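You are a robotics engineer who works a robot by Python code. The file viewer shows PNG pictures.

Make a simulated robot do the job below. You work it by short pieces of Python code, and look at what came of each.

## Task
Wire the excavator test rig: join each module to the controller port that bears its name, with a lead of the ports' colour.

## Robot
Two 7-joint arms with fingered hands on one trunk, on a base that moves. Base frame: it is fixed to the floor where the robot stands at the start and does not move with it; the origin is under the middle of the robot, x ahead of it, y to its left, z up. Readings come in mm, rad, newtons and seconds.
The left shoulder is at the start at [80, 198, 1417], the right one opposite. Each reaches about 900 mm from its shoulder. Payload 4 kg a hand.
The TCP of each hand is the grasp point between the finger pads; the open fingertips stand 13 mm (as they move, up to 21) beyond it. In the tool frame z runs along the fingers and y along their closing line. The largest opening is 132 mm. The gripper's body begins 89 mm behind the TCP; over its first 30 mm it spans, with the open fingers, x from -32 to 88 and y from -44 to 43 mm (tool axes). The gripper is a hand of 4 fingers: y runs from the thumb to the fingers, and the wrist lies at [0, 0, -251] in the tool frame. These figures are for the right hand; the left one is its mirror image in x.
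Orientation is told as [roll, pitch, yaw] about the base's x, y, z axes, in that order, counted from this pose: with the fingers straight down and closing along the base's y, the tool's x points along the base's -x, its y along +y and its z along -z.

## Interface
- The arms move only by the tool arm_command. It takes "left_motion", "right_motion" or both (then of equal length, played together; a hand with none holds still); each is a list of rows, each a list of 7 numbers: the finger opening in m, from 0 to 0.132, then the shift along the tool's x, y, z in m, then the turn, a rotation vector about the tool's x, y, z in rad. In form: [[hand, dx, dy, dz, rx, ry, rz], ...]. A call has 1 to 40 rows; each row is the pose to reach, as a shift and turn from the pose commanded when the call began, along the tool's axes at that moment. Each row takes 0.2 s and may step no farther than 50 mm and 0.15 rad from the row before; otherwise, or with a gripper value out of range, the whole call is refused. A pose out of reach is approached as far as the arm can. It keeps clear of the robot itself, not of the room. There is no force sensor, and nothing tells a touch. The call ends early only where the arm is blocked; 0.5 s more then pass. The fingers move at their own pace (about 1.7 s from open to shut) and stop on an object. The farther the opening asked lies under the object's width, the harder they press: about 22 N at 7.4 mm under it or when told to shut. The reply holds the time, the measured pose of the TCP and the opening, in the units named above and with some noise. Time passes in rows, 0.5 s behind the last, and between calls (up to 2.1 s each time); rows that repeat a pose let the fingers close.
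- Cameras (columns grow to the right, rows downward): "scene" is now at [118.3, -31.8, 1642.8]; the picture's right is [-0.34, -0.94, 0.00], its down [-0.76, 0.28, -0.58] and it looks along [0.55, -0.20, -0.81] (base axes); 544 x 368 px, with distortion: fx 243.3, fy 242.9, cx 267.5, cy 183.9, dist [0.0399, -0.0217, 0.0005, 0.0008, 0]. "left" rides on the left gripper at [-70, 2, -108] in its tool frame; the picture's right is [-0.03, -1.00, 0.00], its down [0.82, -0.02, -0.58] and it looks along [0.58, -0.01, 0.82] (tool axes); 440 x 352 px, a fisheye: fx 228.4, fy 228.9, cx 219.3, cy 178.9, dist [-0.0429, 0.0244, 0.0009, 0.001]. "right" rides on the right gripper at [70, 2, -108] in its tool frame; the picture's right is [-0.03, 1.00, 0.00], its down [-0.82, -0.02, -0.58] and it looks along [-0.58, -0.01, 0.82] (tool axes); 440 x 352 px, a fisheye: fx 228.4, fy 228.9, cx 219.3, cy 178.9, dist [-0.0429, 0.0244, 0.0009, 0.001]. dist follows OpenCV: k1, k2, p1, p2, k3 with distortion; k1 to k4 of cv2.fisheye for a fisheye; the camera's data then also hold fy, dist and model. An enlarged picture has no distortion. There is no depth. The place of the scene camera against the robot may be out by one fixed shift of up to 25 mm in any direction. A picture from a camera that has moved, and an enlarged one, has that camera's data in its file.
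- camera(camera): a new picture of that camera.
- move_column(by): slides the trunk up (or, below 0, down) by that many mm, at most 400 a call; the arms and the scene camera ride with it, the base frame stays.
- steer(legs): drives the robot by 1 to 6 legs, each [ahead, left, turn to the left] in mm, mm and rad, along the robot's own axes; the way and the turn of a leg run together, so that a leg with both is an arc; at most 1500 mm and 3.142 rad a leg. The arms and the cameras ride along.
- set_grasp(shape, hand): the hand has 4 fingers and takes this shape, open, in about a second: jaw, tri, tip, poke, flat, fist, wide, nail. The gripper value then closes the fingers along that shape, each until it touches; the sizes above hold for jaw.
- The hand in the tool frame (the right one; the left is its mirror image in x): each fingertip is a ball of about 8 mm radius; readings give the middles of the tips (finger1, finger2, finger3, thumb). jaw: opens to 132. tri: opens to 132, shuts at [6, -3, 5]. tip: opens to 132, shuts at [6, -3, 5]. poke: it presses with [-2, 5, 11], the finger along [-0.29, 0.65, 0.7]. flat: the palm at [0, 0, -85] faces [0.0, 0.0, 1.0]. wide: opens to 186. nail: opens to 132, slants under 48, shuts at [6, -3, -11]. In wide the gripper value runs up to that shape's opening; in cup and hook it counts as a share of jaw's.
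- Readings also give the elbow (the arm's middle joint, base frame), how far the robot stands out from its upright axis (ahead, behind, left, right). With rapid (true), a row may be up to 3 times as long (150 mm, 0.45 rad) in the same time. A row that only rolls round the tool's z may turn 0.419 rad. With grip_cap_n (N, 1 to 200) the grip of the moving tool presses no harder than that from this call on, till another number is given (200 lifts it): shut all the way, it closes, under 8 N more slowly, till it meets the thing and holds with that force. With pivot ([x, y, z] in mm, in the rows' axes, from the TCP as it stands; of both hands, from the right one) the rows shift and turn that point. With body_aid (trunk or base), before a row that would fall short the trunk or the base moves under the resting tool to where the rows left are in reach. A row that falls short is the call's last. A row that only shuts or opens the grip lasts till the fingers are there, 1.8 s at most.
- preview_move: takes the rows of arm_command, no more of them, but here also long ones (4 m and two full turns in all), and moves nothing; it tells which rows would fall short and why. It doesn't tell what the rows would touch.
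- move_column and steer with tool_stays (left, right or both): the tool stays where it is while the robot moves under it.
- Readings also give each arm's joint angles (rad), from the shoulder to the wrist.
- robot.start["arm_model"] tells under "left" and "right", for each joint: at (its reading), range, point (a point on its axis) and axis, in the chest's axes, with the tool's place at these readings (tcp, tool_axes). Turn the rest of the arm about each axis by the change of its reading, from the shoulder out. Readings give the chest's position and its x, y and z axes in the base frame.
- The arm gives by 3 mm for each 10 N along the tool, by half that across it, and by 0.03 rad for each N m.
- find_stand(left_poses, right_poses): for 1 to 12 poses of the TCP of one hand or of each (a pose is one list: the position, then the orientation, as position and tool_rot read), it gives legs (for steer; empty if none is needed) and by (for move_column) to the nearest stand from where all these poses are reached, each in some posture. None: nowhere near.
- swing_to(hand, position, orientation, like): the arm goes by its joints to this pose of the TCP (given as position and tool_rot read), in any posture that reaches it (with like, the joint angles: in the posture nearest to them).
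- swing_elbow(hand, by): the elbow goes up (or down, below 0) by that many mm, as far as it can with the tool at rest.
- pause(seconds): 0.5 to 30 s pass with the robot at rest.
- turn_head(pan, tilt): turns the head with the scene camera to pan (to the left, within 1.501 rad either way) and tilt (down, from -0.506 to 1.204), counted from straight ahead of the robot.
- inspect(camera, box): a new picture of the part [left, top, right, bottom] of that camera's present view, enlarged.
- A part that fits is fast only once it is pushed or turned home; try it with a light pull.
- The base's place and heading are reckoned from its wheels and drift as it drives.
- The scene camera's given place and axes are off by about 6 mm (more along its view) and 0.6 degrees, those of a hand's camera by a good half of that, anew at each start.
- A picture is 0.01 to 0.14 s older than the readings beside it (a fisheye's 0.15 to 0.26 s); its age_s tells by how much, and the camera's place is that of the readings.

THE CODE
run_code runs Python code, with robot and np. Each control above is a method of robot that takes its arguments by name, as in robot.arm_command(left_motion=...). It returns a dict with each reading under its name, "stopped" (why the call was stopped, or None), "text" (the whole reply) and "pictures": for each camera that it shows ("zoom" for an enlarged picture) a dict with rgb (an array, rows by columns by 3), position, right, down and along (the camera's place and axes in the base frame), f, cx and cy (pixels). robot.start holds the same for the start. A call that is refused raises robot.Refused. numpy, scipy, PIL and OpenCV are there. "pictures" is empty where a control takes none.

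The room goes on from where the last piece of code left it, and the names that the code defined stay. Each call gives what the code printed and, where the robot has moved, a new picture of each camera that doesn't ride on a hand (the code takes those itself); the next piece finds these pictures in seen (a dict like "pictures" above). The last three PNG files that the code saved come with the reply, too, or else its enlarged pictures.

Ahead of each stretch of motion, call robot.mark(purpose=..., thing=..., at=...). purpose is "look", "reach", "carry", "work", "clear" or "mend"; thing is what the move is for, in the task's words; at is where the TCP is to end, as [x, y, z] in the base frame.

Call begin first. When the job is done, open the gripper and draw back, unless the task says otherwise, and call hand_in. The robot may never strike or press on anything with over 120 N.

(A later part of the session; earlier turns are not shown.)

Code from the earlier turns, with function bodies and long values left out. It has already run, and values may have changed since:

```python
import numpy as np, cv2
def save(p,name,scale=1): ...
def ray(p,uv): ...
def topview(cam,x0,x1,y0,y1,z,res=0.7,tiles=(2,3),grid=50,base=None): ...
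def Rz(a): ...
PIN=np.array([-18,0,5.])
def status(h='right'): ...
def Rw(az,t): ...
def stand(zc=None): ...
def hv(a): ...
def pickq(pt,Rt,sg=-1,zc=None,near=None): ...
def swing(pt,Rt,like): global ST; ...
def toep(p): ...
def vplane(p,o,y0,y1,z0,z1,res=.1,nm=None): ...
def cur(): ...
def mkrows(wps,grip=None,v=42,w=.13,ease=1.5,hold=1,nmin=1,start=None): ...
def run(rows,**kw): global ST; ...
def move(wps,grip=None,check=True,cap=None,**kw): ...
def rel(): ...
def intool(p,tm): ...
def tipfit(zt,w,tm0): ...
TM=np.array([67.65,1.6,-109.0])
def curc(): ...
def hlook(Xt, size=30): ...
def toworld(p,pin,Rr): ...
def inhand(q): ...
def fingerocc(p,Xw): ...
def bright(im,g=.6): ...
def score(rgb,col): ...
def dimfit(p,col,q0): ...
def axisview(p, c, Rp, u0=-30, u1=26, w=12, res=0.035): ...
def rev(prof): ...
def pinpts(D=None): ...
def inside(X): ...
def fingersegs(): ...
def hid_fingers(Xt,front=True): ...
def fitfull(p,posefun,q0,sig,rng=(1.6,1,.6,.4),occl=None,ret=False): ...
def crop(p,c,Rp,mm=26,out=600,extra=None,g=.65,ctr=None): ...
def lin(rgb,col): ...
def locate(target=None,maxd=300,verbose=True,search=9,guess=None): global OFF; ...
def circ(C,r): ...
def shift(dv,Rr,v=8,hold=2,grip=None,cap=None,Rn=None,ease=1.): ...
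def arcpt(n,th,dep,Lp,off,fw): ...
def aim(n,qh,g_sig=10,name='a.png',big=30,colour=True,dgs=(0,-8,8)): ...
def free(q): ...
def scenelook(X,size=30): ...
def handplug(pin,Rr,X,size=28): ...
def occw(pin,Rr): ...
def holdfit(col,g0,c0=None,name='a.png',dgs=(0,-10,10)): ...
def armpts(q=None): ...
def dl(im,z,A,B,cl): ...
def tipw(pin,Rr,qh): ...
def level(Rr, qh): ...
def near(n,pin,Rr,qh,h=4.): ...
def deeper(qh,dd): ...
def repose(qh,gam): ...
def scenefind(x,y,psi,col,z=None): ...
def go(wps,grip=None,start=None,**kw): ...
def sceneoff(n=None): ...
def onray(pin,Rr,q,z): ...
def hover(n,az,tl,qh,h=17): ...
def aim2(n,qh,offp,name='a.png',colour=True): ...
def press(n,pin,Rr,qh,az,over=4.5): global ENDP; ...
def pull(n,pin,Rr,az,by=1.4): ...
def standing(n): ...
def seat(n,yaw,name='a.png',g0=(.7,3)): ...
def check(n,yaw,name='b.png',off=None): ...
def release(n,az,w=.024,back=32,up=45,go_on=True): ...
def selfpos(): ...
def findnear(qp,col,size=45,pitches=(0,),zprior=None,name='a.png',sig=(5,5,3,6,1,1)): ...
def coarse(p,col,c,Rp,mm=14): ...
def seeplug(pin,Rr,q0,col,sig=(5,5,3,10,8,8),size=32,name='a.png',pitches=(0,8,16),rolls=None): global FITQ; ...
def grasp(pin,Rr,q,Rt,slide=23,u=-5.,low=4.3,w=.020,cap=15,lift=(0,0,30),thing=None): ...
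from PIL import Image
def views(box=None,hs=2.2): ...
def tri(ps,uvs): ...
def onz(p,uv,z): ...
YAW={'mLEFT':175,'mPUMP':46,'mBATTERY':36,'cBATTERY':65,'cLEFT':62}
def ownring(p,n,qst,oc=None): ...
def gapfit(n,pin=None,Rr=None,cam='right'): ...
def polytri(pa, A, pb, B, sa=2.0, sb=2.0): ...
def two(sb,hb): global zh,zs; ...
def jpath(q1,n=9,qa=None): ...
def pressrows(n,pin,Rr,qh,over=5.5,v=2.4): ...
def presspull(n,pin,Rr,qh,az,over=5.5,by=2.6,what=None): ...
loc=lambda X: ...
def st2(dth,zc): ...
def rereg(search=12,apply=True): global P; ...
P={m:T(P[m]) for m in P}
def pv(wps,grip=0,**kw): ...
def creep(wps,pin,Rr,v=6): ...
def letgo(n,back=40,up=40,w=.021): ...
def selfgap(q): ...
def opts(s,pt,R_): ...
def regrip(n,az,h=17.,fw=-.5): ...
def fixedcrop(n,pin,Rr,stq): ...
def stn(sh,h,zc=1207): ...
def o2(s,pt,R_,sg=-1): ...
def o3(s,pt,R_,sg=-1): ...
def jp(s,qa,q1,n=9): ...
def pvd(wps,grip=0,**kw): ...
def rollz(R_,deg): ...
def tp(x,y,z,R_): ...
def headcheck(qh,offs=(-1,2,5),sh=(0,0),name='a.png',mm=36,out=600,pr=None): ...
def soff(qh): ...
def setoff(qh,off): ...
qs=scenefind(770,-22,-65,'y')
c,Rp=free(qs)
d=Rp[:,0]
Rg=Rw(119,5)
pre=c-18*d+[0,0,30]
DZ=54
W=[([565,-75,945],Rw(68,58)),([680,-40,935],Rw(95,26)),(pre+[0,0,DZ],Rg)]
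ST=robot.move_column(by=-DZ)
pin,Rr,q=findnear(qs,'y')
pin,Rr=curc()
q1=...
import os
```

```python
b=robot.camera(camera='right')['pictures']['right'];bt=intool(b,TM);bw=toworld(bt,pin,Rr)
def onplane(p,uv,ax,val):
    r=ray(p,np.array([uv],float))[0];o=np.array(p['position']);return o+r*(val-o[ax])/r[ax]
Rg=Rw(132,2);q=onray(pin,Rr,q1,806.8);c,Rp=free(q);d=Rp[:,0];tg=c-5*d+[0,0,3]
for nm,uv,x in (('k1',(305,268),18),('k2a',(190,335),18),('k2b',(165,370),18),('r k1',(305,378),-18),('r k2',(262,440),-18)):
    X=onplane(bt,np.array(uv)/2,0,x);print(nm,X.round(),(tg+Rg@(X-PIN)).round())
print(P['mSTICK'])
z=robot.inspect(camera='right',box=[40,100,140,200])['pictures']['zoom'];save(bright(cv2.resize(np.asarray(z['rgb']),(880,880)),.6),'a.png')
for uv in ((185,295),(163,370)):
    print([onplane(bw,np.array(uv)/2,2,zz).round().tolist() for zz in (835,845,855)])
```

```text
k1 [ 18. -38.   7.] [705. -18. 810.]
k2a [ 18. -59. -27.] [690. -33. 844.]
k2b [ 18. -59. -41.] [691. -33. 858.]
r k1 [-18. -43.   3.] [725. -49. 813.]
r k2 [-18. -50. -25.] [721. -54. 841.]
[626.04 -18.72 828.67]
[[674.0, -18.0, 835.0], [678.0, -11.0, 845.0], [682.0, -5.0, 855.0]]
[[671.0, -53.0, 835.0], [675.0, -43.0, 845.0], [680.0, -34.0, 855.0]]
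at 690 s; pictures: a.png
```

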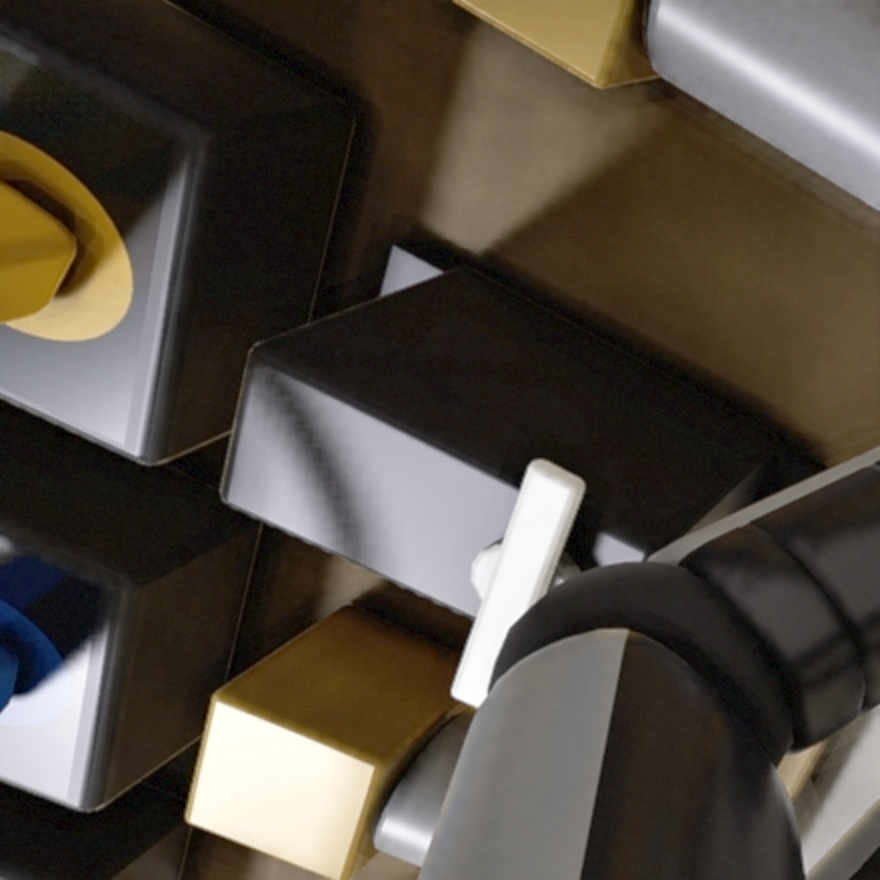

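```python
Rg=Rw(132,16);tg=c-5*d+[0,0,3.6]
for X in ([28,-56,-27],[28,-40,7],[8,-56,-27],[-18,-45,3]):print((tg+Rg@(np.array(X)-PIN)).round())
print(o3(stand(),tg,Rg))
assert pvd([(tg+[0,0,9],Rg),(tg,Rg)],.02,v=8,w=.05)
robot.mark(purpose='reach',thing='second plug of the yellow STICK lead',at=(tg-Rg@PIN).tolist())
tg=grasp(pin,Rr,q,Rg,slide=0,low=3.6,lift=(3,-6,26),thing='second plug of the yellow STICK lead')
qh=holdfit('y',93)
views(None,2)
```

```text
[692. -31. 855.]
[698. -13. 822.]
[705. -45. 849.]
[724. -50. 813.]
0.40 [-0.5,1.0,0.1,0.4,0.9,-2.0,0.4] [198,-126,-93] [341,-42,-135]            
10 ok
t 693.3 n 11 stop None pinch [759.8 -22.  811.8] w 0.0 q [-0.53, 0.97, 0.09, 0.51, 0.95, -2.04, 0.39]
short [ 2.  -0.   1.5] [[18.4, 5.0, 6.2], [-18.4, 10.2, 4.4], [-17.8, -12.1, 5.3], [19.5, -4.0, 4.5]]
t 694.5 n 5 stop None pinch [761.8 -30.2 836. ] w 0.0 q [-0.52, 0.92, 0.2, 0.53, 1.02, -2.15, 0.47]
[[18.4, 5.0, 6.2], [-17.9, 11.3, 6.2], [-18.4, -11.6, 5.9], [19.8, -4.4, 6.1]]
inhand [-25.9  -1.1  10.5  89.3  -0.6  -1.1] (93, 113) pinch u,off [-8.   0.9  5.4]
at 695 s; pictures: scene, a.png, h.png
```

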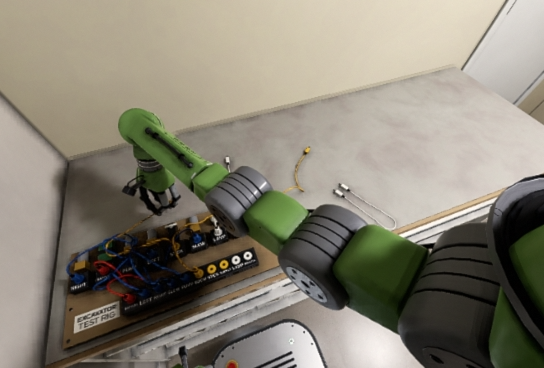

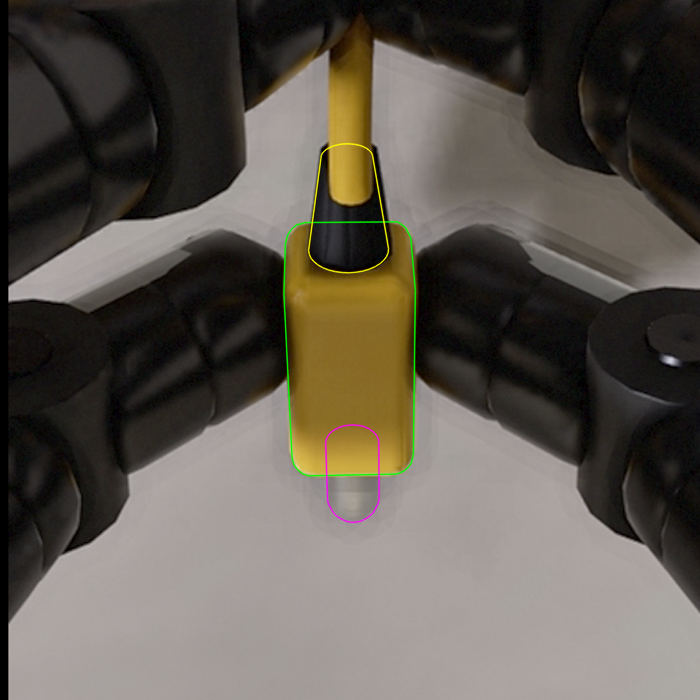

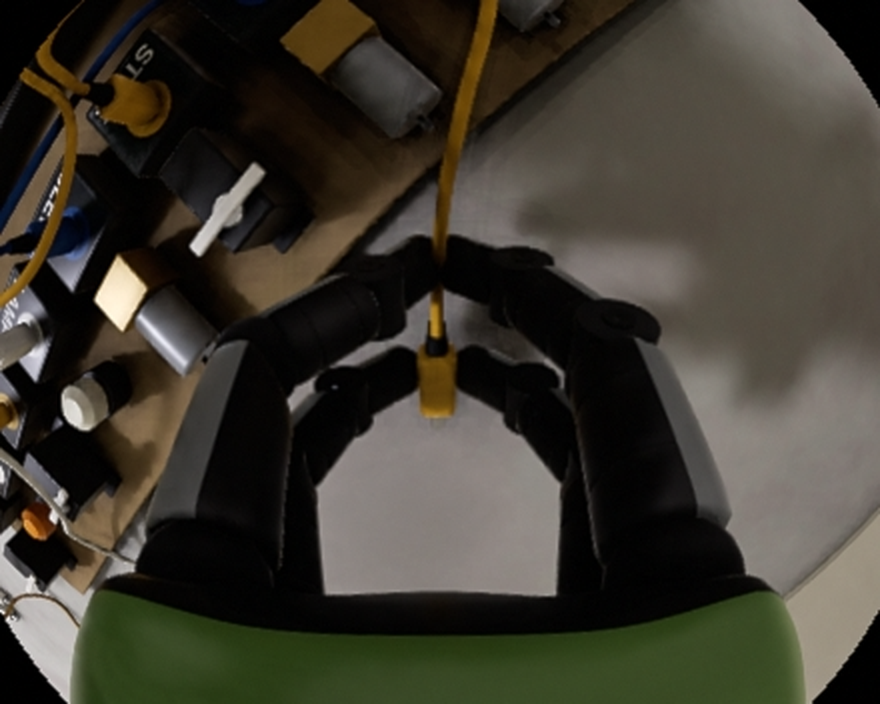

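```python
qh=setoff(qh,2.5)
ph,Rh=hover('cSTICK',60,79,qh,h=40)
W=[([748,-105,875],Rw(112,24)),([680,-132,920],Rw(88,44)),([590,-112,925],Rw(68,66)),(ph,Rh)]
print(ph);pvd(W,0,v=26,w=.1)
robot.mark(purpose='carry',thing='second plug of the yellow STICK lead',at=(ph-Rh@PIN).tolist())
go(W,0,v=26,w=.1);print(ST['right_fingertips'])
views([80,195,290,330],2)
```

```text
[528.17 -85.64 894.2 ]
20 ok
t 699.5 n 20 stop None pinch [526.9 -85.8 894.1] w 0.0 q [-0.19, -0.97, 0.75, 1.88, 1.61, -1.17, 0.54]
[[18.4, 5.0, 6.2], [-17.9, 11.3, 6.2], [-18.4, -11.6, 5.9], [18.5, -4.6, 4.2]]
at 700 s; pictures: scene, z.png, h.png
```

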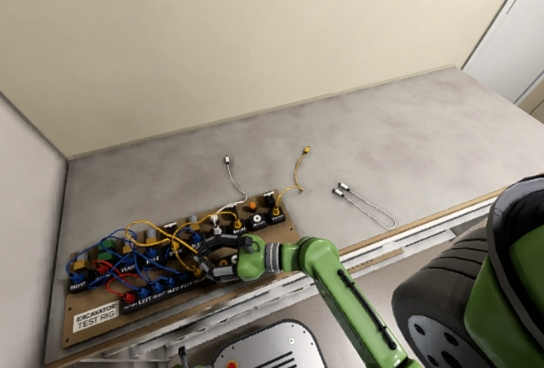

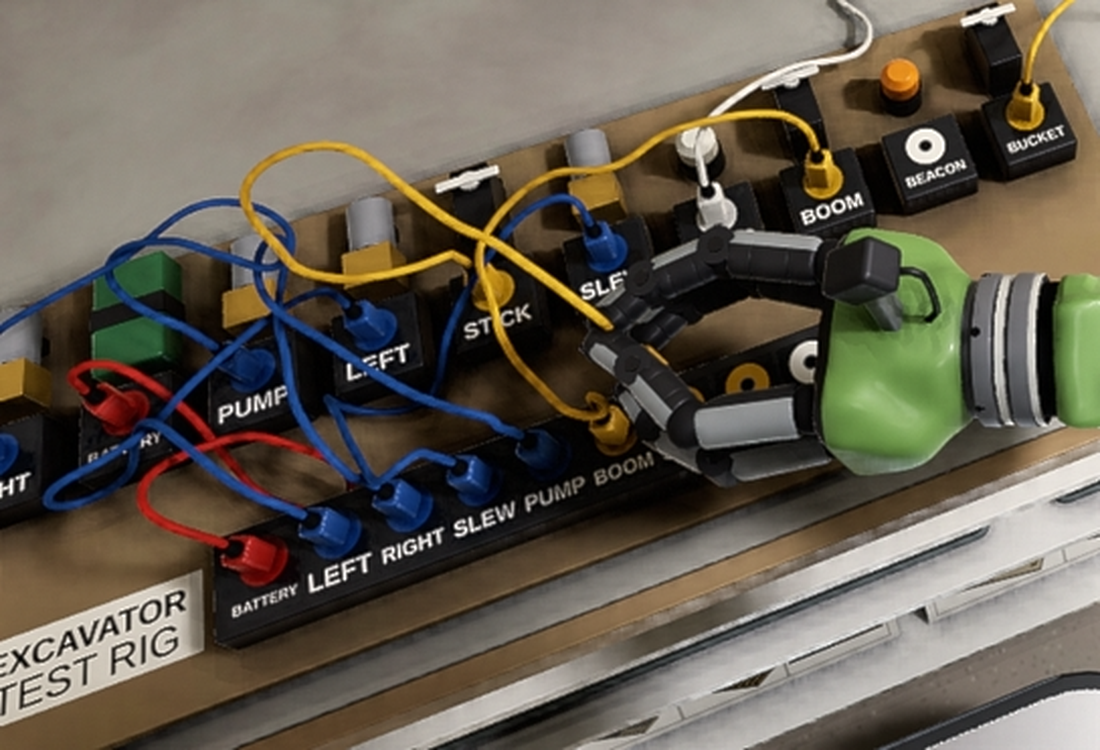

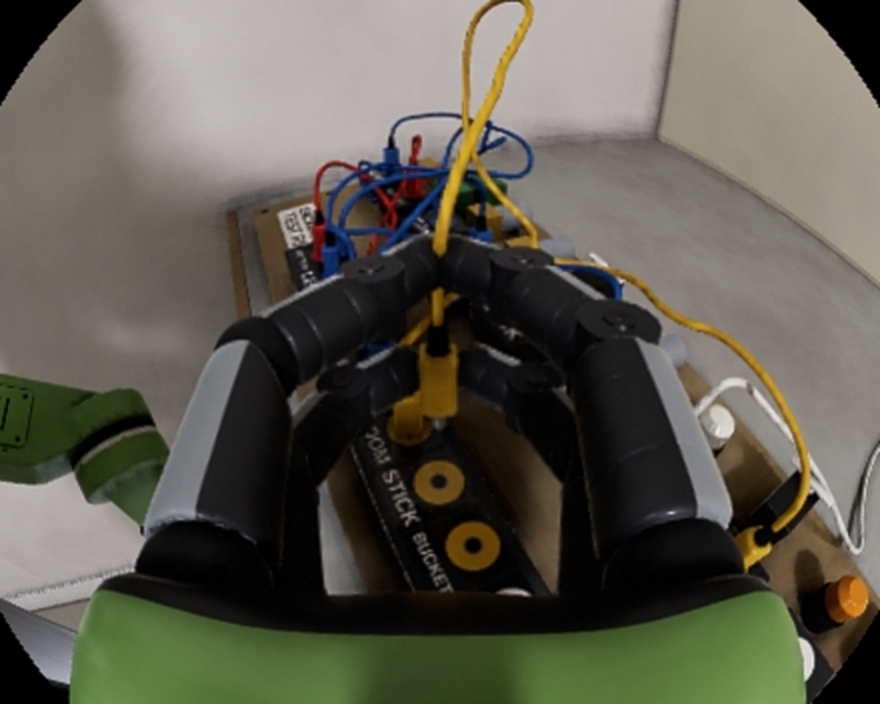

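```python
pin,Rr,qh=aim2('cSTICK',qh,2.0,name='b.png')
headcheck(qh,offs=(0,2.5,5),pr=(pin,Rr),mm=44)
```

```text
inhand [-22.7  -0.6   6.8  86.5  -0.9  -0. ] (100, 112) pinch u,off [-4.8  0.5  1.5] | axis [-0.07 -0.11 -0.99] tilt 7.5 tip-port [ 1.2  0.6 42.9] pinch-port [ 2.6  1.7 67.2] OFF [ 1.7  1.6 -0.6]
  blended off 1.8 tip-port [ 1.3  0.9 42.6]
0 [-21.4  -0.5   5.2  86.5  -0.9  -0. ] [-3.4  0.5 -0. ]
2.5 [-23.5  -0.6   7.8  86.5  -0.9  -0. ] [-5.6  0.5  2.5]
5 [-25.5  -0.6  10.5  86.5  -0.9  -0. ] [-7.8  0.5  5. ]
at 700 s; pictures: b.png, a.png
```

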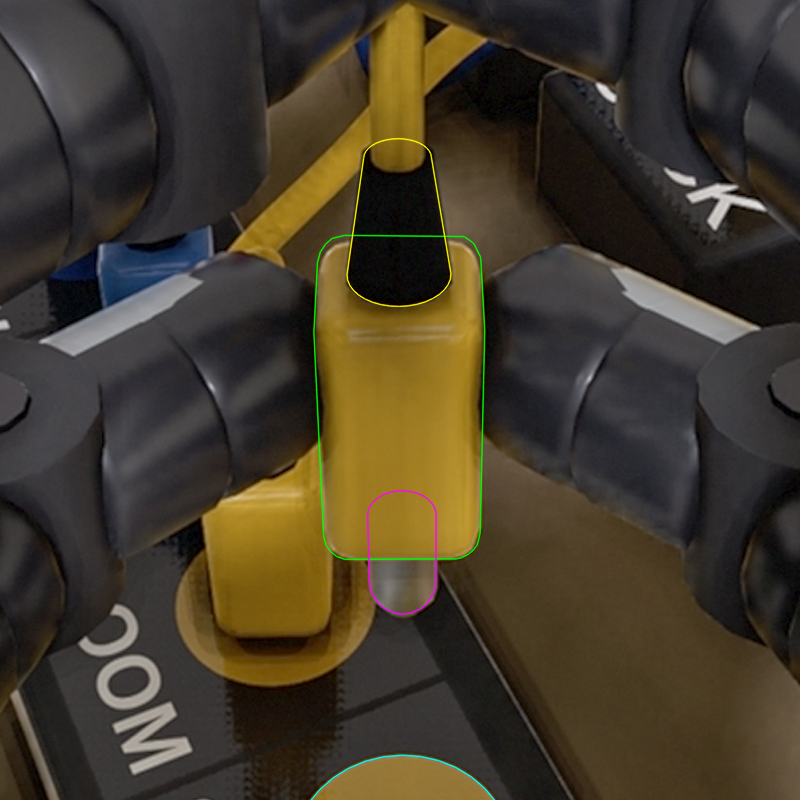

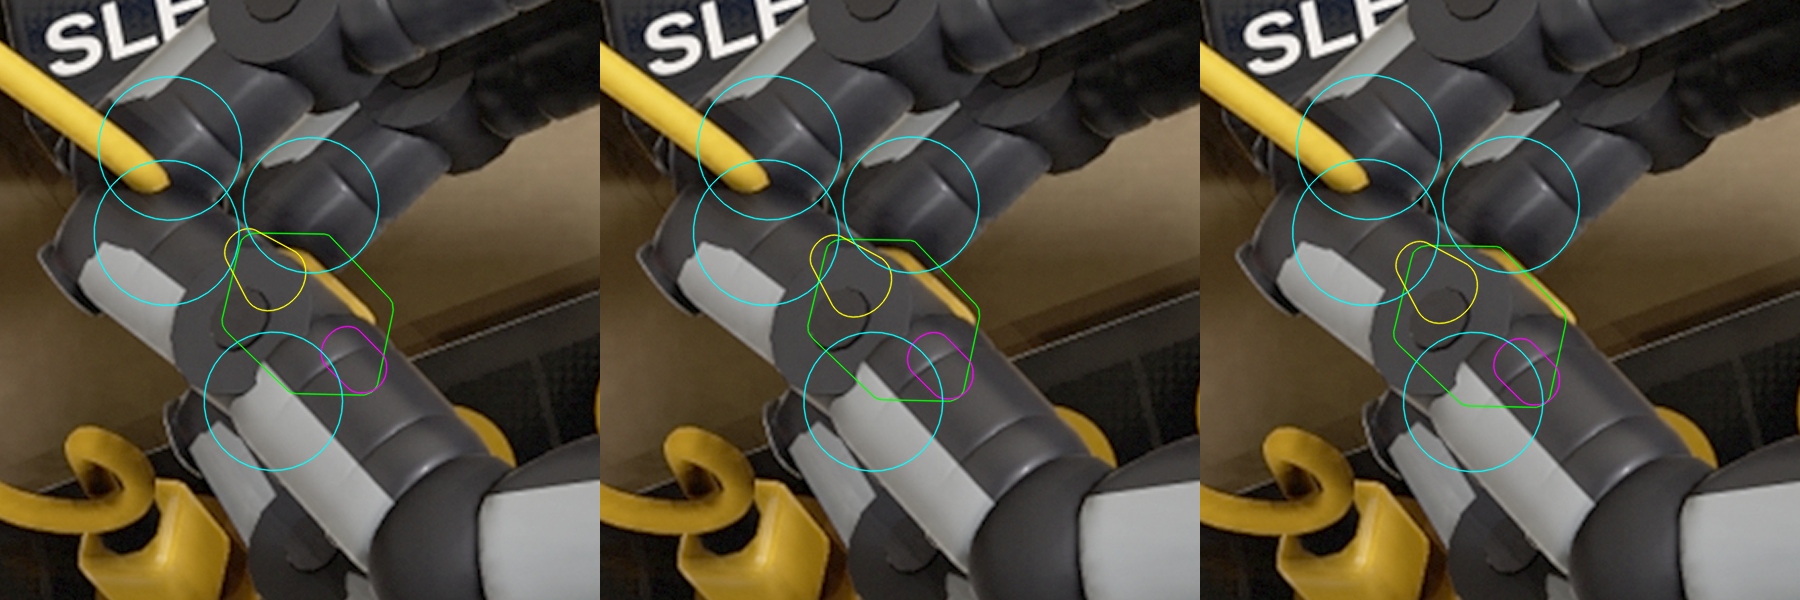

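```python
def tonear(n,pin,Rr,qh,az,tl,what,h=4.5):
    Rn=level(Rw(az,tl),qh);t_,u_=tipw(np.zeros(3),Rn,qh);tg=P[n]+[0,0,h]-t_;print(tg.round(1),u_.round(2))
    robot.mark(purpose='carry',thing=what,at=(tg-Rn@PIN).tolist())
    rows=mkrows([(tg+[0,0,min(14,.5*(pin[2]-tg[2]))],Rn),(tg,Rn)],v=11,w=.03,hold=2,start=(pin,Rr),ease=1.5);t=robot.preview_move(right_motion=rows)['text']
    assert 'every row' in t,t
    run(rows)
tonear('cSTICK',pin,Rr,qh,60,81,'second plug of the yellow STICK lead')
pin,Rr,qh=aim2('cSTICK',qh,1.8,colour=False)
```

```text
[527.  -86.7 858.1] [-0.05 -0.08 -1.  ]
t 701.9 n 7 stop None pinch [525.3 -87.5 858.1] w 0.0 q [-0.17, -0.91, 0.65, 1.8, 1.72, -1.15, 0.36]
inhand [-22.5  -0.7   6.5  87.2  -1.9   0.8] (95, 111) pinch u,off [-4.6  0.5  1.3] | axis [-0.07 -0.09 -0.99] tilt 6.5 tip-port [-0.5 -1.   3.8] pinch-port [ 1.1 -0.3 28. ] OFF [ 2.5  0.5 -1.2]
  blended off 1.6 tip-port [-0.3 -0.7  3.5]
at 704 s; pictures: scene, a.png
```

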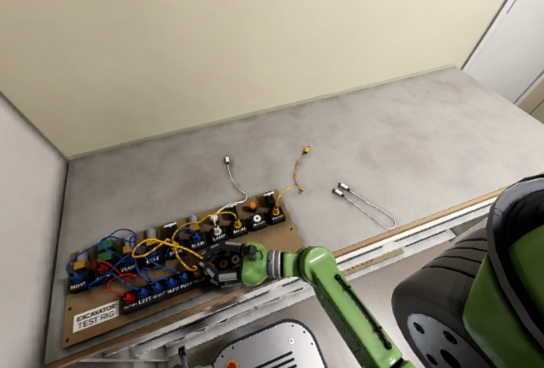

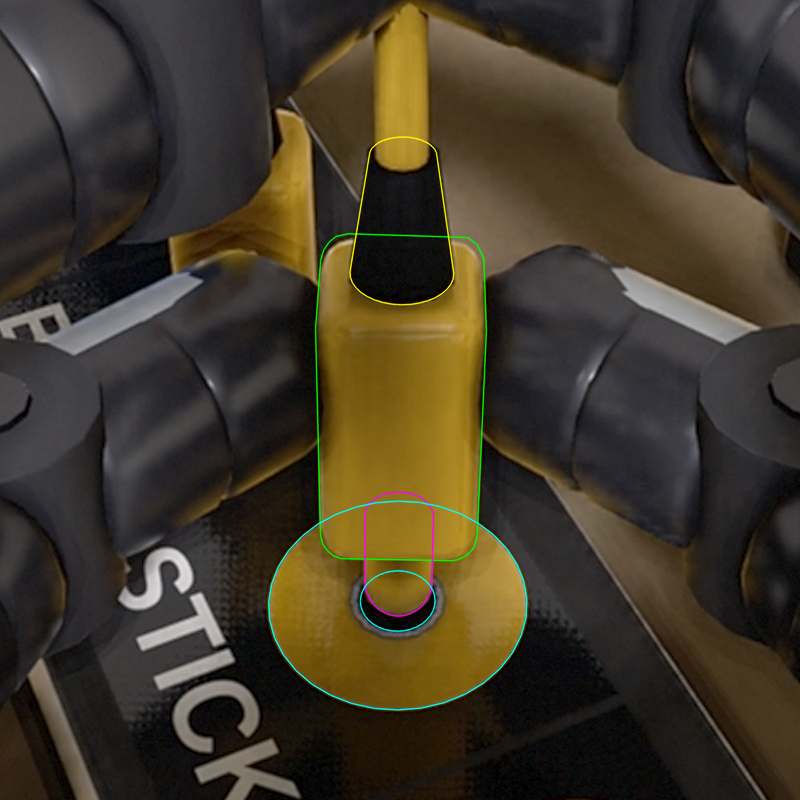

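```python
g,pin,Rr=presspull('cSTICK',pin,Rr,qh,60,over=5.5,what='yellow plug in the controller port STICK')
```

```text
t 705.8 n 10 stop None pinch [524.8 -89.3 847.7] w 0.0 q [-0.17, -0.89, 0.62, 1.77, 1.75, -1.14, 0.3]
seat gap 1.14 [58.7 -2.5  1.9] (84, 109) pinch-port [ 0.7 -1.2 17.6]
short of command [1.1 0.5 5.3] [[18.1, 3.8, 6.3], [-17.9, 10.9, 5.0], [-18.4, -11.6, 5.9], [18.9, -2.8, 5.3]]
t 707.1 n 6 stop None pinch [524.3 -89.5 849.3] w 0.0 q [-0.17, -0.9, 0.63, 1.78, 1.73, -1.14, 0.32]
seat gap 1.06 [58.  -3.3  1.8] (81, 108) pinch-port [ 0.3 -1.  19.1]
pull mm 1.13 hand rose 1.47
at 707 s; pictures: scene, b.png
```

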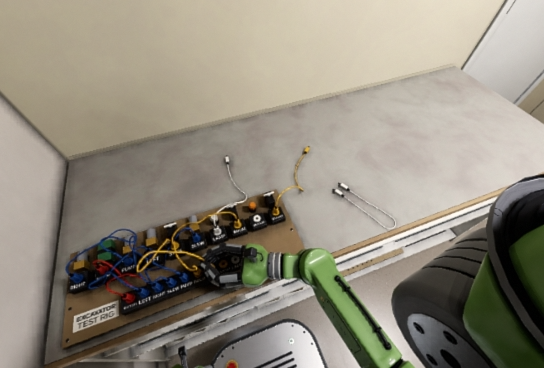

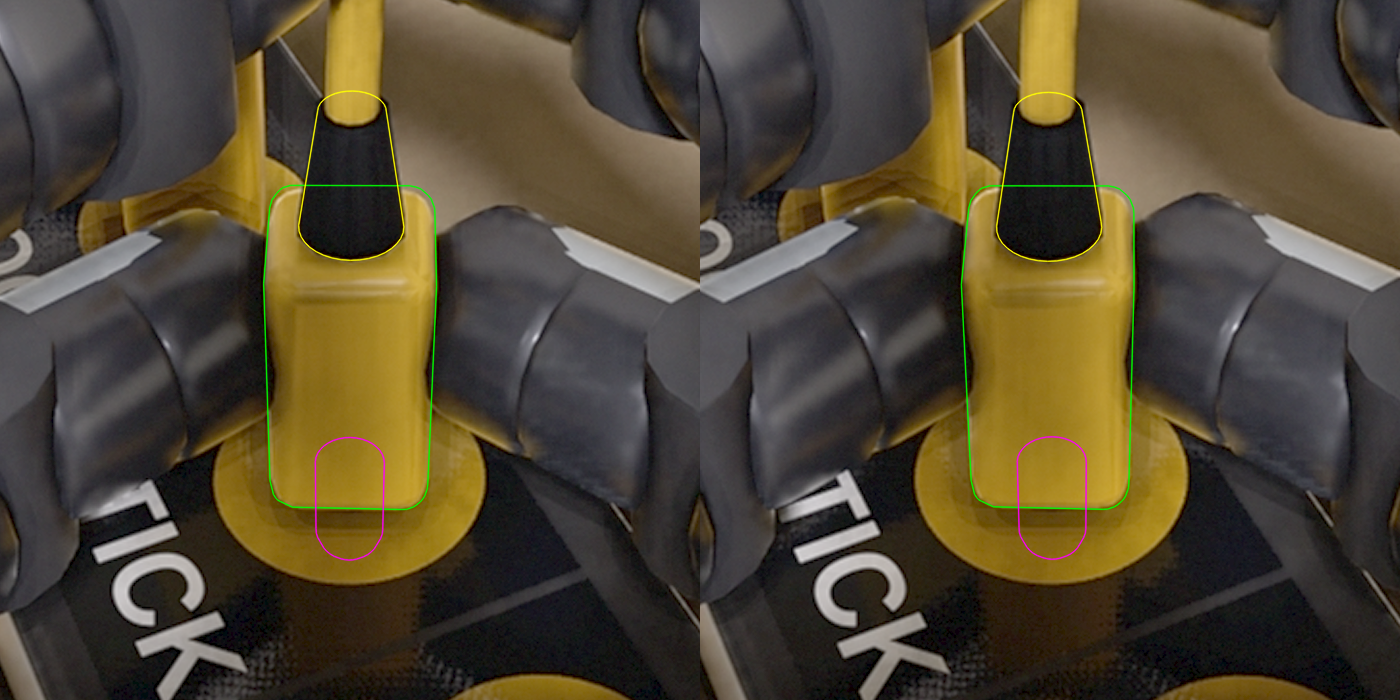

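```python
letgo('cSTICK',back=40,up=42,w=.024)
pin,Rr=locate('cBUCKET',verbose=False)
print(gapfit('cSTICK',pin,Rr))
views([80,150,420,330],2)
```

```text
t 709.2 n 6 stop None pinch [ 505.3 -120.4  883.8] w 26.2 q [0.05, -1.02, 0.68, 1.91, 1.8, -1.42, 0.45] right hand out of reach, approached as far as the arm can: row 6 (row 6: the arm would meet the robot's body; short by 13.0 mm and 0.0 rad)
cSTICK right gap 1.12 [58.3 -1.9  1.1] (113, 144) ring pts 91 elev 48 dist 206
[[[ 25  67 112]
  [ 22  66 111]
  [ 25  67 111]
  ...
  [ 25  25  22]
  [ 25  22  22]
  [ 32  25  25]]

 [[ 25  66 111]
  [ 22  64 110]
  [ 25  66 111]
  ...
  [ 29  25  25]
  [ 29  25  22]
  [ 32  25  22]]

 [[ 25  66 112]
  [ 29  67 112]
  [ 22  64 110]
  ...
  [ 32  25  25]
  [ 32  25  25]
  [ 32  25  25]]

 ...

 [[ 51  37  22]
  [ 66  55  37]
  [ 82  72  55]
  ...
  [ 62  59  55]
  [ 62  57  57]
  [ 61  57  55]]

 [[ 42  29  12]
  [ 55  42  25]
  [ 75  64  49]
  ...
  [ 61  57  55]
  [ 59  53  53]
  [ 59  53  53]]

 [[ 40  29  17]
  [ 49  40  22]
  [ 67  57  42]
  ...
  [ 61  57  57]
  [ 59  55  53]
  [ 59  55  53]]]
at 709 s; pictures: scene, z.png, h.png
```

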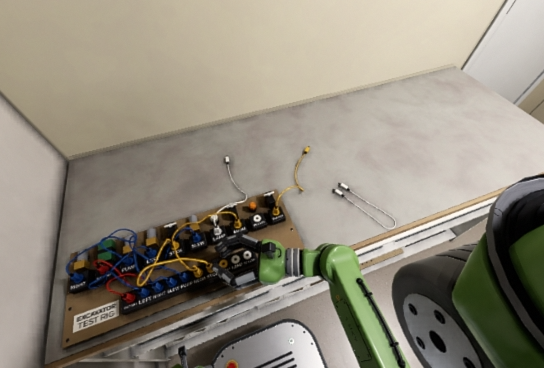

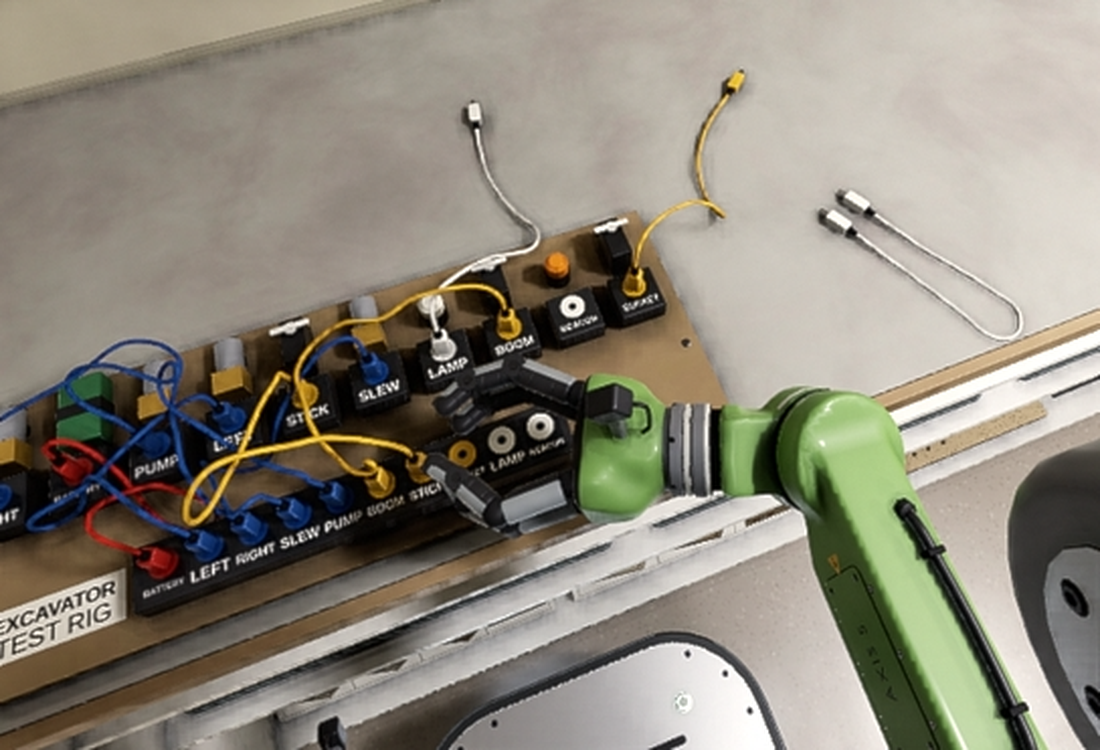

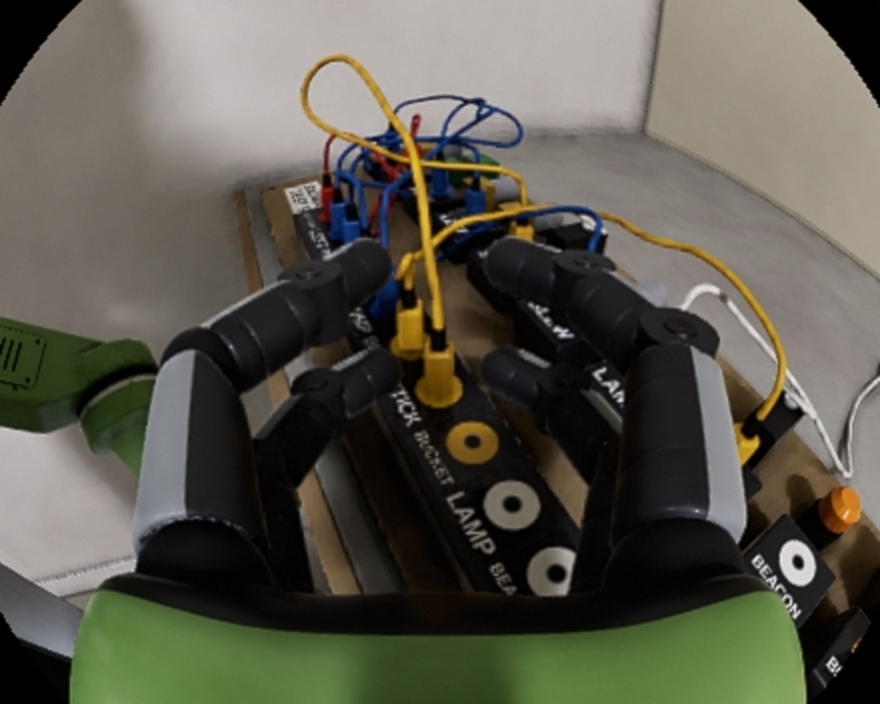

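```python
ims=[gapfit(n,pin,Rr) for n in ('cSTICK','cBOOM')]
ims+= [gapfit(n,cam='scene') for n in ('cBOOM','mBUCKET')]
save(np.hstack(ims),'a.png')
z=robot.inspect(camera='right',box=[190,150,250,210])['pictures']['zoom'];save(bright(cv2.resize(np.asarray(z['rgb']),(880,880),interpolation=cv2.INTER_CUBIC),.6),'b.png')
print(P['cSTICK'],P['cBOOM'],P['cBUCKET'])
```

```text
cSTICK right gap 1.11 [58.5 -1.9  1.1] (118, 145) ring pts 91 elev 48 dist 206
cBOOM right gap 0.64 [59.  -0.1  0.5] (117, 150) ring pts 50 elev 43 dist 228
cBOOM scene gap 0.80 [59.5 -1.1  0.3] (111, 131) ring pts 85 elev 69 dist 681
mBUCKET scene gap -0.01 [-48.9   0.8   1.2] (126, 137) ring pts 88 elev 61 dist 725
[526.32 -86.95 829.03] [529.41 -54.85 829.03] [ 523.24 -119.04  829.03]
at 709 s; pictures: a.png, b.png
```

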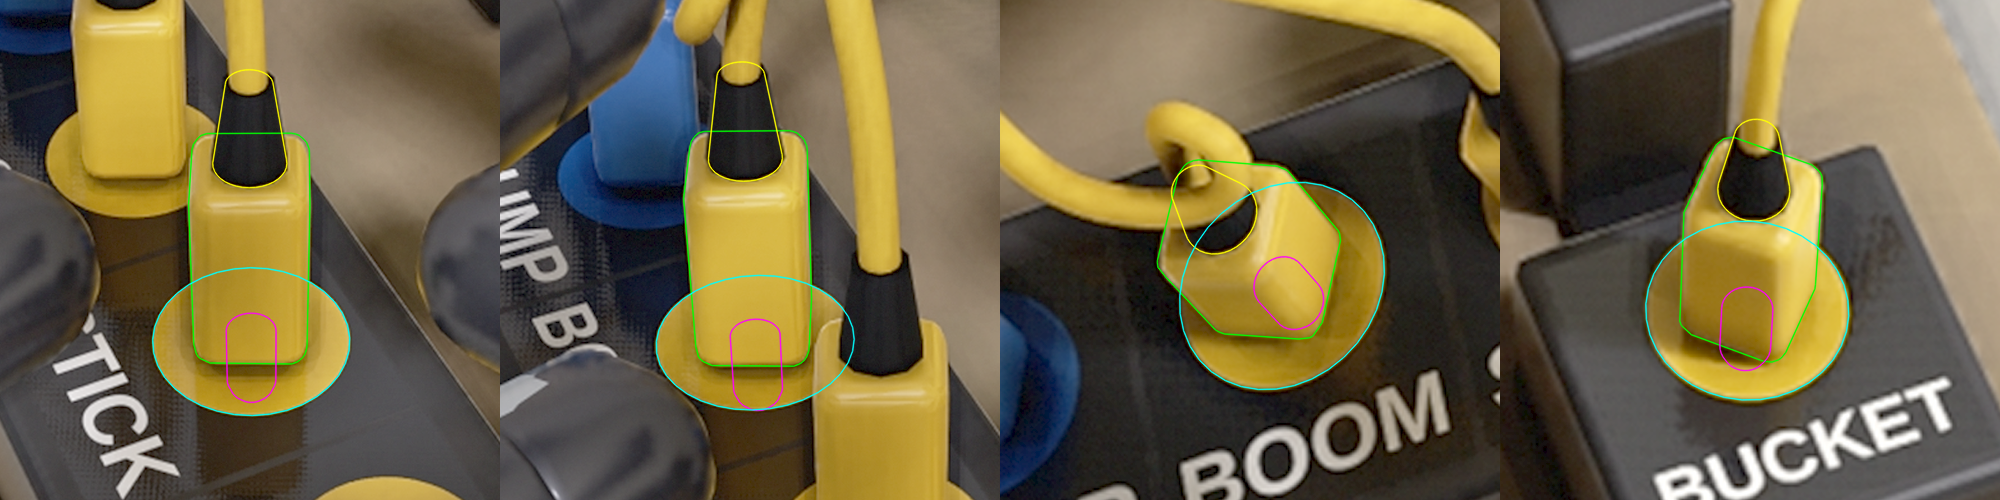

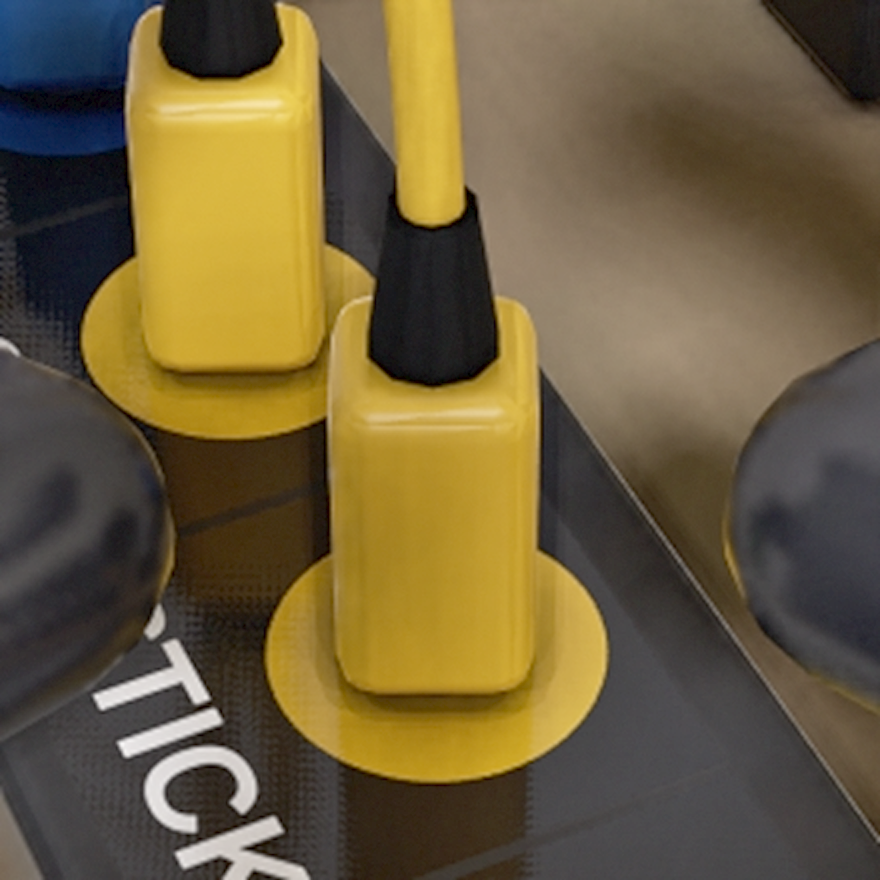

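```python
import types
fs=[k for k,v in globals().items() if isinstance(v,types.FunctionType)];print(fs)
print(YAW)
for k in ('qh','qm','QH','bd'):
    if k in globals():print(k,globals()[k])
im,out,xs,ys=topview('scene',400,920,-720,-80,802,res=.6,tiles=(3,3));im.save('a.png')
```

```text
['save', 'camR', 'ray', 'proj', 'onz', 'tri', 'rpy2R', 'R2rpy', 'u2', 'zoom', 'least_squares', 'ortho', 'ringfit', 'seeports', 'rigP', 'bundle', 'fixcam', 'topview', 'fk', 'ik', 'pose', 'toolcam', 'onplane', 'Rz', 'Rhand', 'solve', 'stand', 'margin', 'wrap', 'rot', 'sub1', 'allik', 'sols', 'show', 'path', 'torows', 'status', 'bodypts', 'pinpts', 'score', 'outline', 'fitplug', 'drawplug', 'lying', 'look', 'mosaic', 'findplug', 'observe', 'Rw', 'chest', 'jpath', 'hv', 'pickq', 'swing', 'toep', 'crop', 'vplane', 'cur', 'mkrows', 'run', 'move', 'rel', 'intool', 'tipfit', 'curc', 'hlook', 'toworld', 'inhand', 'fingerocc', 'bright', 'dimfit', 'axisview', 'rev', 'inside', 'fingersegs', 'hid_fingers', 'fitfull', 'lin', 'locate', 'circ', 'aim', 'shift', 'arcpt', 'standing', 'free', 'scenelook', 'handplug', 'occw', 'o2', 'seeplug', 'holdfit', 'armpts', 'tp', 'dl', 'rollz', 'tipw', 'level', 'near', 'deeper', 'pressrows', 'repose', 'seat', 'release', 'check', 'scenefind', 'go', 'sceneoff', 'onray', 'grasp', 'setoff', 'offof', 'hover', 'aim2', 'press', 'pull', 'selfpos', 'findnear', 'coarse', 'f', 'views', 'ownring', 'gapfit', 'polytri', 'two', 'presspull', 'loc', 'st2', 'f_', 'rereg', 'T', 'pv', 'creep', 'letgo', 'selfgap', 'opts', 'regrip', 'fixedcrop', 'stn', 'o3', 'jp', 'pvd', 'fn', 'headcheck', 'soff', 'tonear']
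{'mLEFT': 175, 'mPUMP': 46, 'mBATTERY': 36, 'cBATTERY': 65, 'cLEFT': 62, 'mRIGHT': 3, 'cRIGHT': 64, 'mSTICK': 72, 'mBOOM': -33, 'mSLEW': -9, 'mLAMP': -12, 'mBUCKET': -48, 'cSLEW': 64, 'cPUMP': 64, 'cBOOM': 60, 'cSTICK': 60}
qh [-22.79  -0.68   6.88  87.2   -1.88   0.76]
qm [ 0.18 -0.03  0.96  1.32  2.52  1.89 -2.15]
bd [-0.1 -1.   0. ]
at 709 s; pictures: a.png
```

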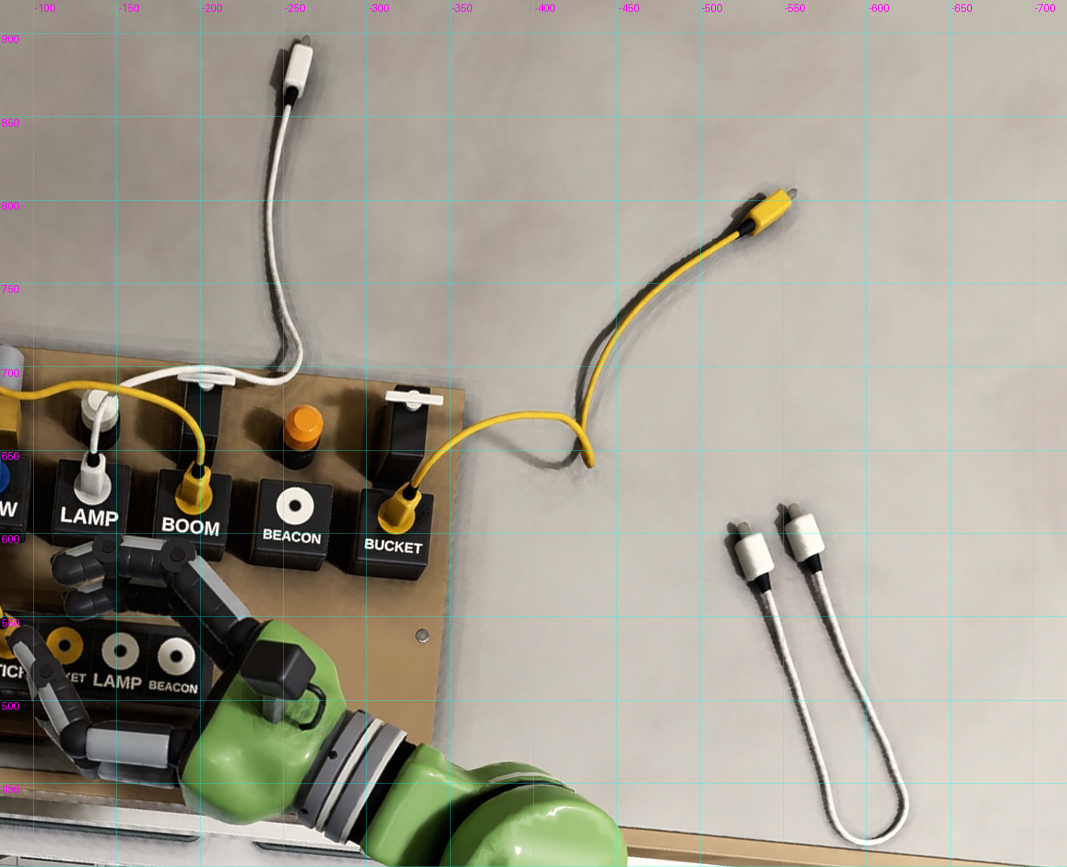

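```python
qa=scenefind(587,-533,17,'w');qb=scenefind(599,-562,17,'w');qy=scenefind(793,-541,-52,'y');ql=scenefind(878,-259,-12,'w')
print(stand(),stn(100,-.104,1240))
def gp(q,back=5,up=4):c,Rp=free(q);return c-back*Rp[:,0]+[0,0,up]
tasks=[('W2a',gp(qa),Rw(qa[3],58)),('W2a pre',gp(qa,30,30),Rw(qa[3],58)),('mBEACON',P['mBEACON']+[0,0,20],Rw(172,-7)),('mBEACON up',P['mBEACON']+[0,0,90],Rw(172,-7)),('Yb',gp(qy),Rw(qy[3]+180,3)),('Lb',gp(ql),Rw(ql[3]+180,3)),
 ('cBUCKET',P['cBUCKET']+[0,0,18],Rw(60,80)),('cLAMP',P['cLAMP']+[0,0,18],Rw(60,80)),('cBEACON',P['cBEACON']+[0,0,18],Rw(60,80)),('cBEACON back',P['cBEACON']+[-20,-34,60],Rw(60,80))]
for sh,zc in((200,1240),(230,1240),(230,1190),(260,1220)):
    print(sh,zc)
    for n,pt,R_ in tasks:print('  ',n.ljust(12),o3(stn(sh,-.104,zc),pt,R_))
```

```text
scene plug [ 585.4 -531.6  802.7   20.8    0.1   -0. ] (158, 170)
scene plug [ 596.9 -561.9  802.7   20.8    0.2   -0.1] (135, 153)
scene plug [ 791.8 -538.8  802.7  -53.7    0.3   -0.3] (131, 149)
scene plug [ 876.2 -258.2  802.7  -14.8    0.4   -1.4] (136, 151)
(179.4, -110.1, np.float64(-0.10388765887206478), 1237.8) (np.float64(181.4154247479776), np.float64(-109.53961983671789), -0.104, 1240)
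200 1240
   W2a          0.65 [0.8,-0.5,0.4,1.9,1.5,-1.7,0.9] [21,-140,-147] [39,-158,-317]            
   W2a pre      0.55 [0.9,-0.5,0.3,2.0,1.6,-1.9,1.0] [30,-139,-150] [42,-153,-321]            
   mBEACON      0.35 [-0.6,-0.5,1.3,1.2,0.9,-2.4,-0.0] [15,-238,-150] [140,-156,-234]         
   mBEACON up   0.07 [-0.6,-0.5,1.6,1.0,1.0,-2.7,0.1] [11,-241,-147] [149,-150,-192]          
   Yb           0.62 [0.1,0.7,0.3,0.8,0.8,-2.2,-0.0] [181,-208,-131] [339,-224,-196]          
   Lb           -                                                                             
   cBUCKET      0.50 [-0.5,-0.7,0.3,1.9,1.4,-0.8,0.5] [-10,-249,-133] [-25,-258,-304]         
   cLAMP        0.53 [-0.4,-0.6,0.2,2.0,1.5,-0.9,0.5] [-14,-233,-136] [-46,-246,-304]         
   cBEACON      0.47 [-0.2,-0.6,0.1,2.1,1.7,-1.1,0.5] [-14,-215,-139] [-62,-224,-304]         
   cBEACON back 0.31 [0.0,-0.7,0.1,2.3,1.7,-1.4,0.6] [-27,-193,-131] [-84,-191,-293]          
230 1240
   W2a          0.60 [0.7,-0.5,0.4,2.0,1.4,-1.6,0.9] [13,-144,-145] [20,-149,-317]            
   W2a pre      0.52 [0.8,-0.6,0.5,2.0,1.5,-1.8,1.0] [8,-126,-135] [20,-138,-306]             
   mBEACON      0.40 [-0.6,-0.4,1.3,1.1,0.9,-2.5,0.0] [29,-234,-156] [151,-142,-234]          
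   mBEACON up   0.13 [-0.6,-0.4,1.5,1.0,1.0,-2.7,0.2] [26,-236,-155] [160,-135,-192]          
   Yb           0.62 [0.1,0.6,0.4,0.8,0.8,-2.2,0.0] [178,-202,-134] [338,-211,-196]           
   Lb           -                                                                             
   cBUCKET      0.54 [-0.7,-0.5,0.1,2.0,1.3,-0.6,0.6] [19,-243,-150] [-4,-261,-319]           
   cLAMP        0.50 [-0.5,-0.7,0.3,1.9,1.4,-0.8,0.5] [-10,-248,-133] [-26,-257,-304]         
   cBEACON      0.53 [-0.4,-0.6,0.2,2.0,1.6,-0.9,0.5] [-14,-232,-136] [-48,-244,-304]         
   cBEACON back 0.33 [-0.2,-0.7,0.2,2.2,1.6,-1.2,0.6] [-27,-215,-130] [-80,-224,-293]         
230 1190
   W2a          0.53 [0.7,-0.6,0.5,2.0,1.4,-1.7,1.1] [9,-140,-142] [26,-154,-312]             
   W2a pre      0.49 [0.8,-0.7,0.6,2.0,1.5,-1.9,1.1] [5,-123,-132] [28,-146,-301]             
   mBEACON      0.18 [-0.6,-0.4,1.4,1.1,1.0,-2.7,0.2] [30,-233,-157] [160,-135,-212]          
   mBEACON up   -                                                                             
   Yb           0.53 [0.1,0.6,0.7,0.6,0.9,-2.3,0.1] [169,-202,-140] [339,-211,-161]           
   Lb           -                                                                             
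   cBUCKET      0.46 [-0.7,-0.5,0.2,2.1,1.1,-0.7,0.9] [10,-250,-144] [-2,-260,-315]           
   cLAMP        0.46 [-0.5,-0.7,0.4,2.0,1.3,-0.8,0.7] [-15,-251,-129] [-27,-258,-300]         
   cBEACON      0.43 [-0.4,-0.7,0.3,2.1,1.4,-1.0,0.7] [-20,-234,-131] [-48,-245,-300]         
   cBEACON back 0.26 [-0.2,-0.8,0.3,2.3,1.6,-1.3,0.8] [-36,-217,-122] [-76,-224,-289]         
260 1220
   W2a          0.50 [0.6,-0.6,0.4,2.1,1.3,-1.6,1.0] [1,-146,-140] [1,-146,-312]              
   W2a pre      0.46 [0.7,-0.7,0.5,2.1,1.4,-1.7,1.0] [-4,-129,-129] [1,-133,-301]             
   mBEACON      0.31 [-0.7,-0.3,1.4,1.0,0.9,-2.5,0.1] [38,-231,-159] [162,-125,-214]          
   mBEACON up   0.07 [-0.7,-0.3,1.6,0.8,1.1,-2.7,0.3] [40,-229,-160] [170,-118,-173]          
   Yb           0.56 [-0.0,0.6,0.6,0.6,0.8,-2.2,0.1] [169,-197,-140] [337,-197,-176]          
   Lb           -                                                                             
   cBUCKET      0.60 [-0.8,-0.5,0.4,1.9,1.0,-0.6,0.8] [15,-258,-143] [17,-256,-315]           
   cLAMP        0.54 [-0.7,-0.5,0.2,2.0,1.2,-0.7,0.7] [9,-249,-144] [-6,-261,-315]            
   cBEACON      0.45 [-0.5,-0.7,0.4,1.9,1.4,-0.8,0.6] [-17,-250,-128] [-29,-257,-299]         
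   cBEACON back 0.38 [-0.4,-0.8,0.4,2.2,1.4,-1.0,0.7] [-32,-239,-120] [-64,-251,-288]
at 709 s; pictures: 2567_zoom.png, 2569_zoom.png, 2571_zoom.png
```

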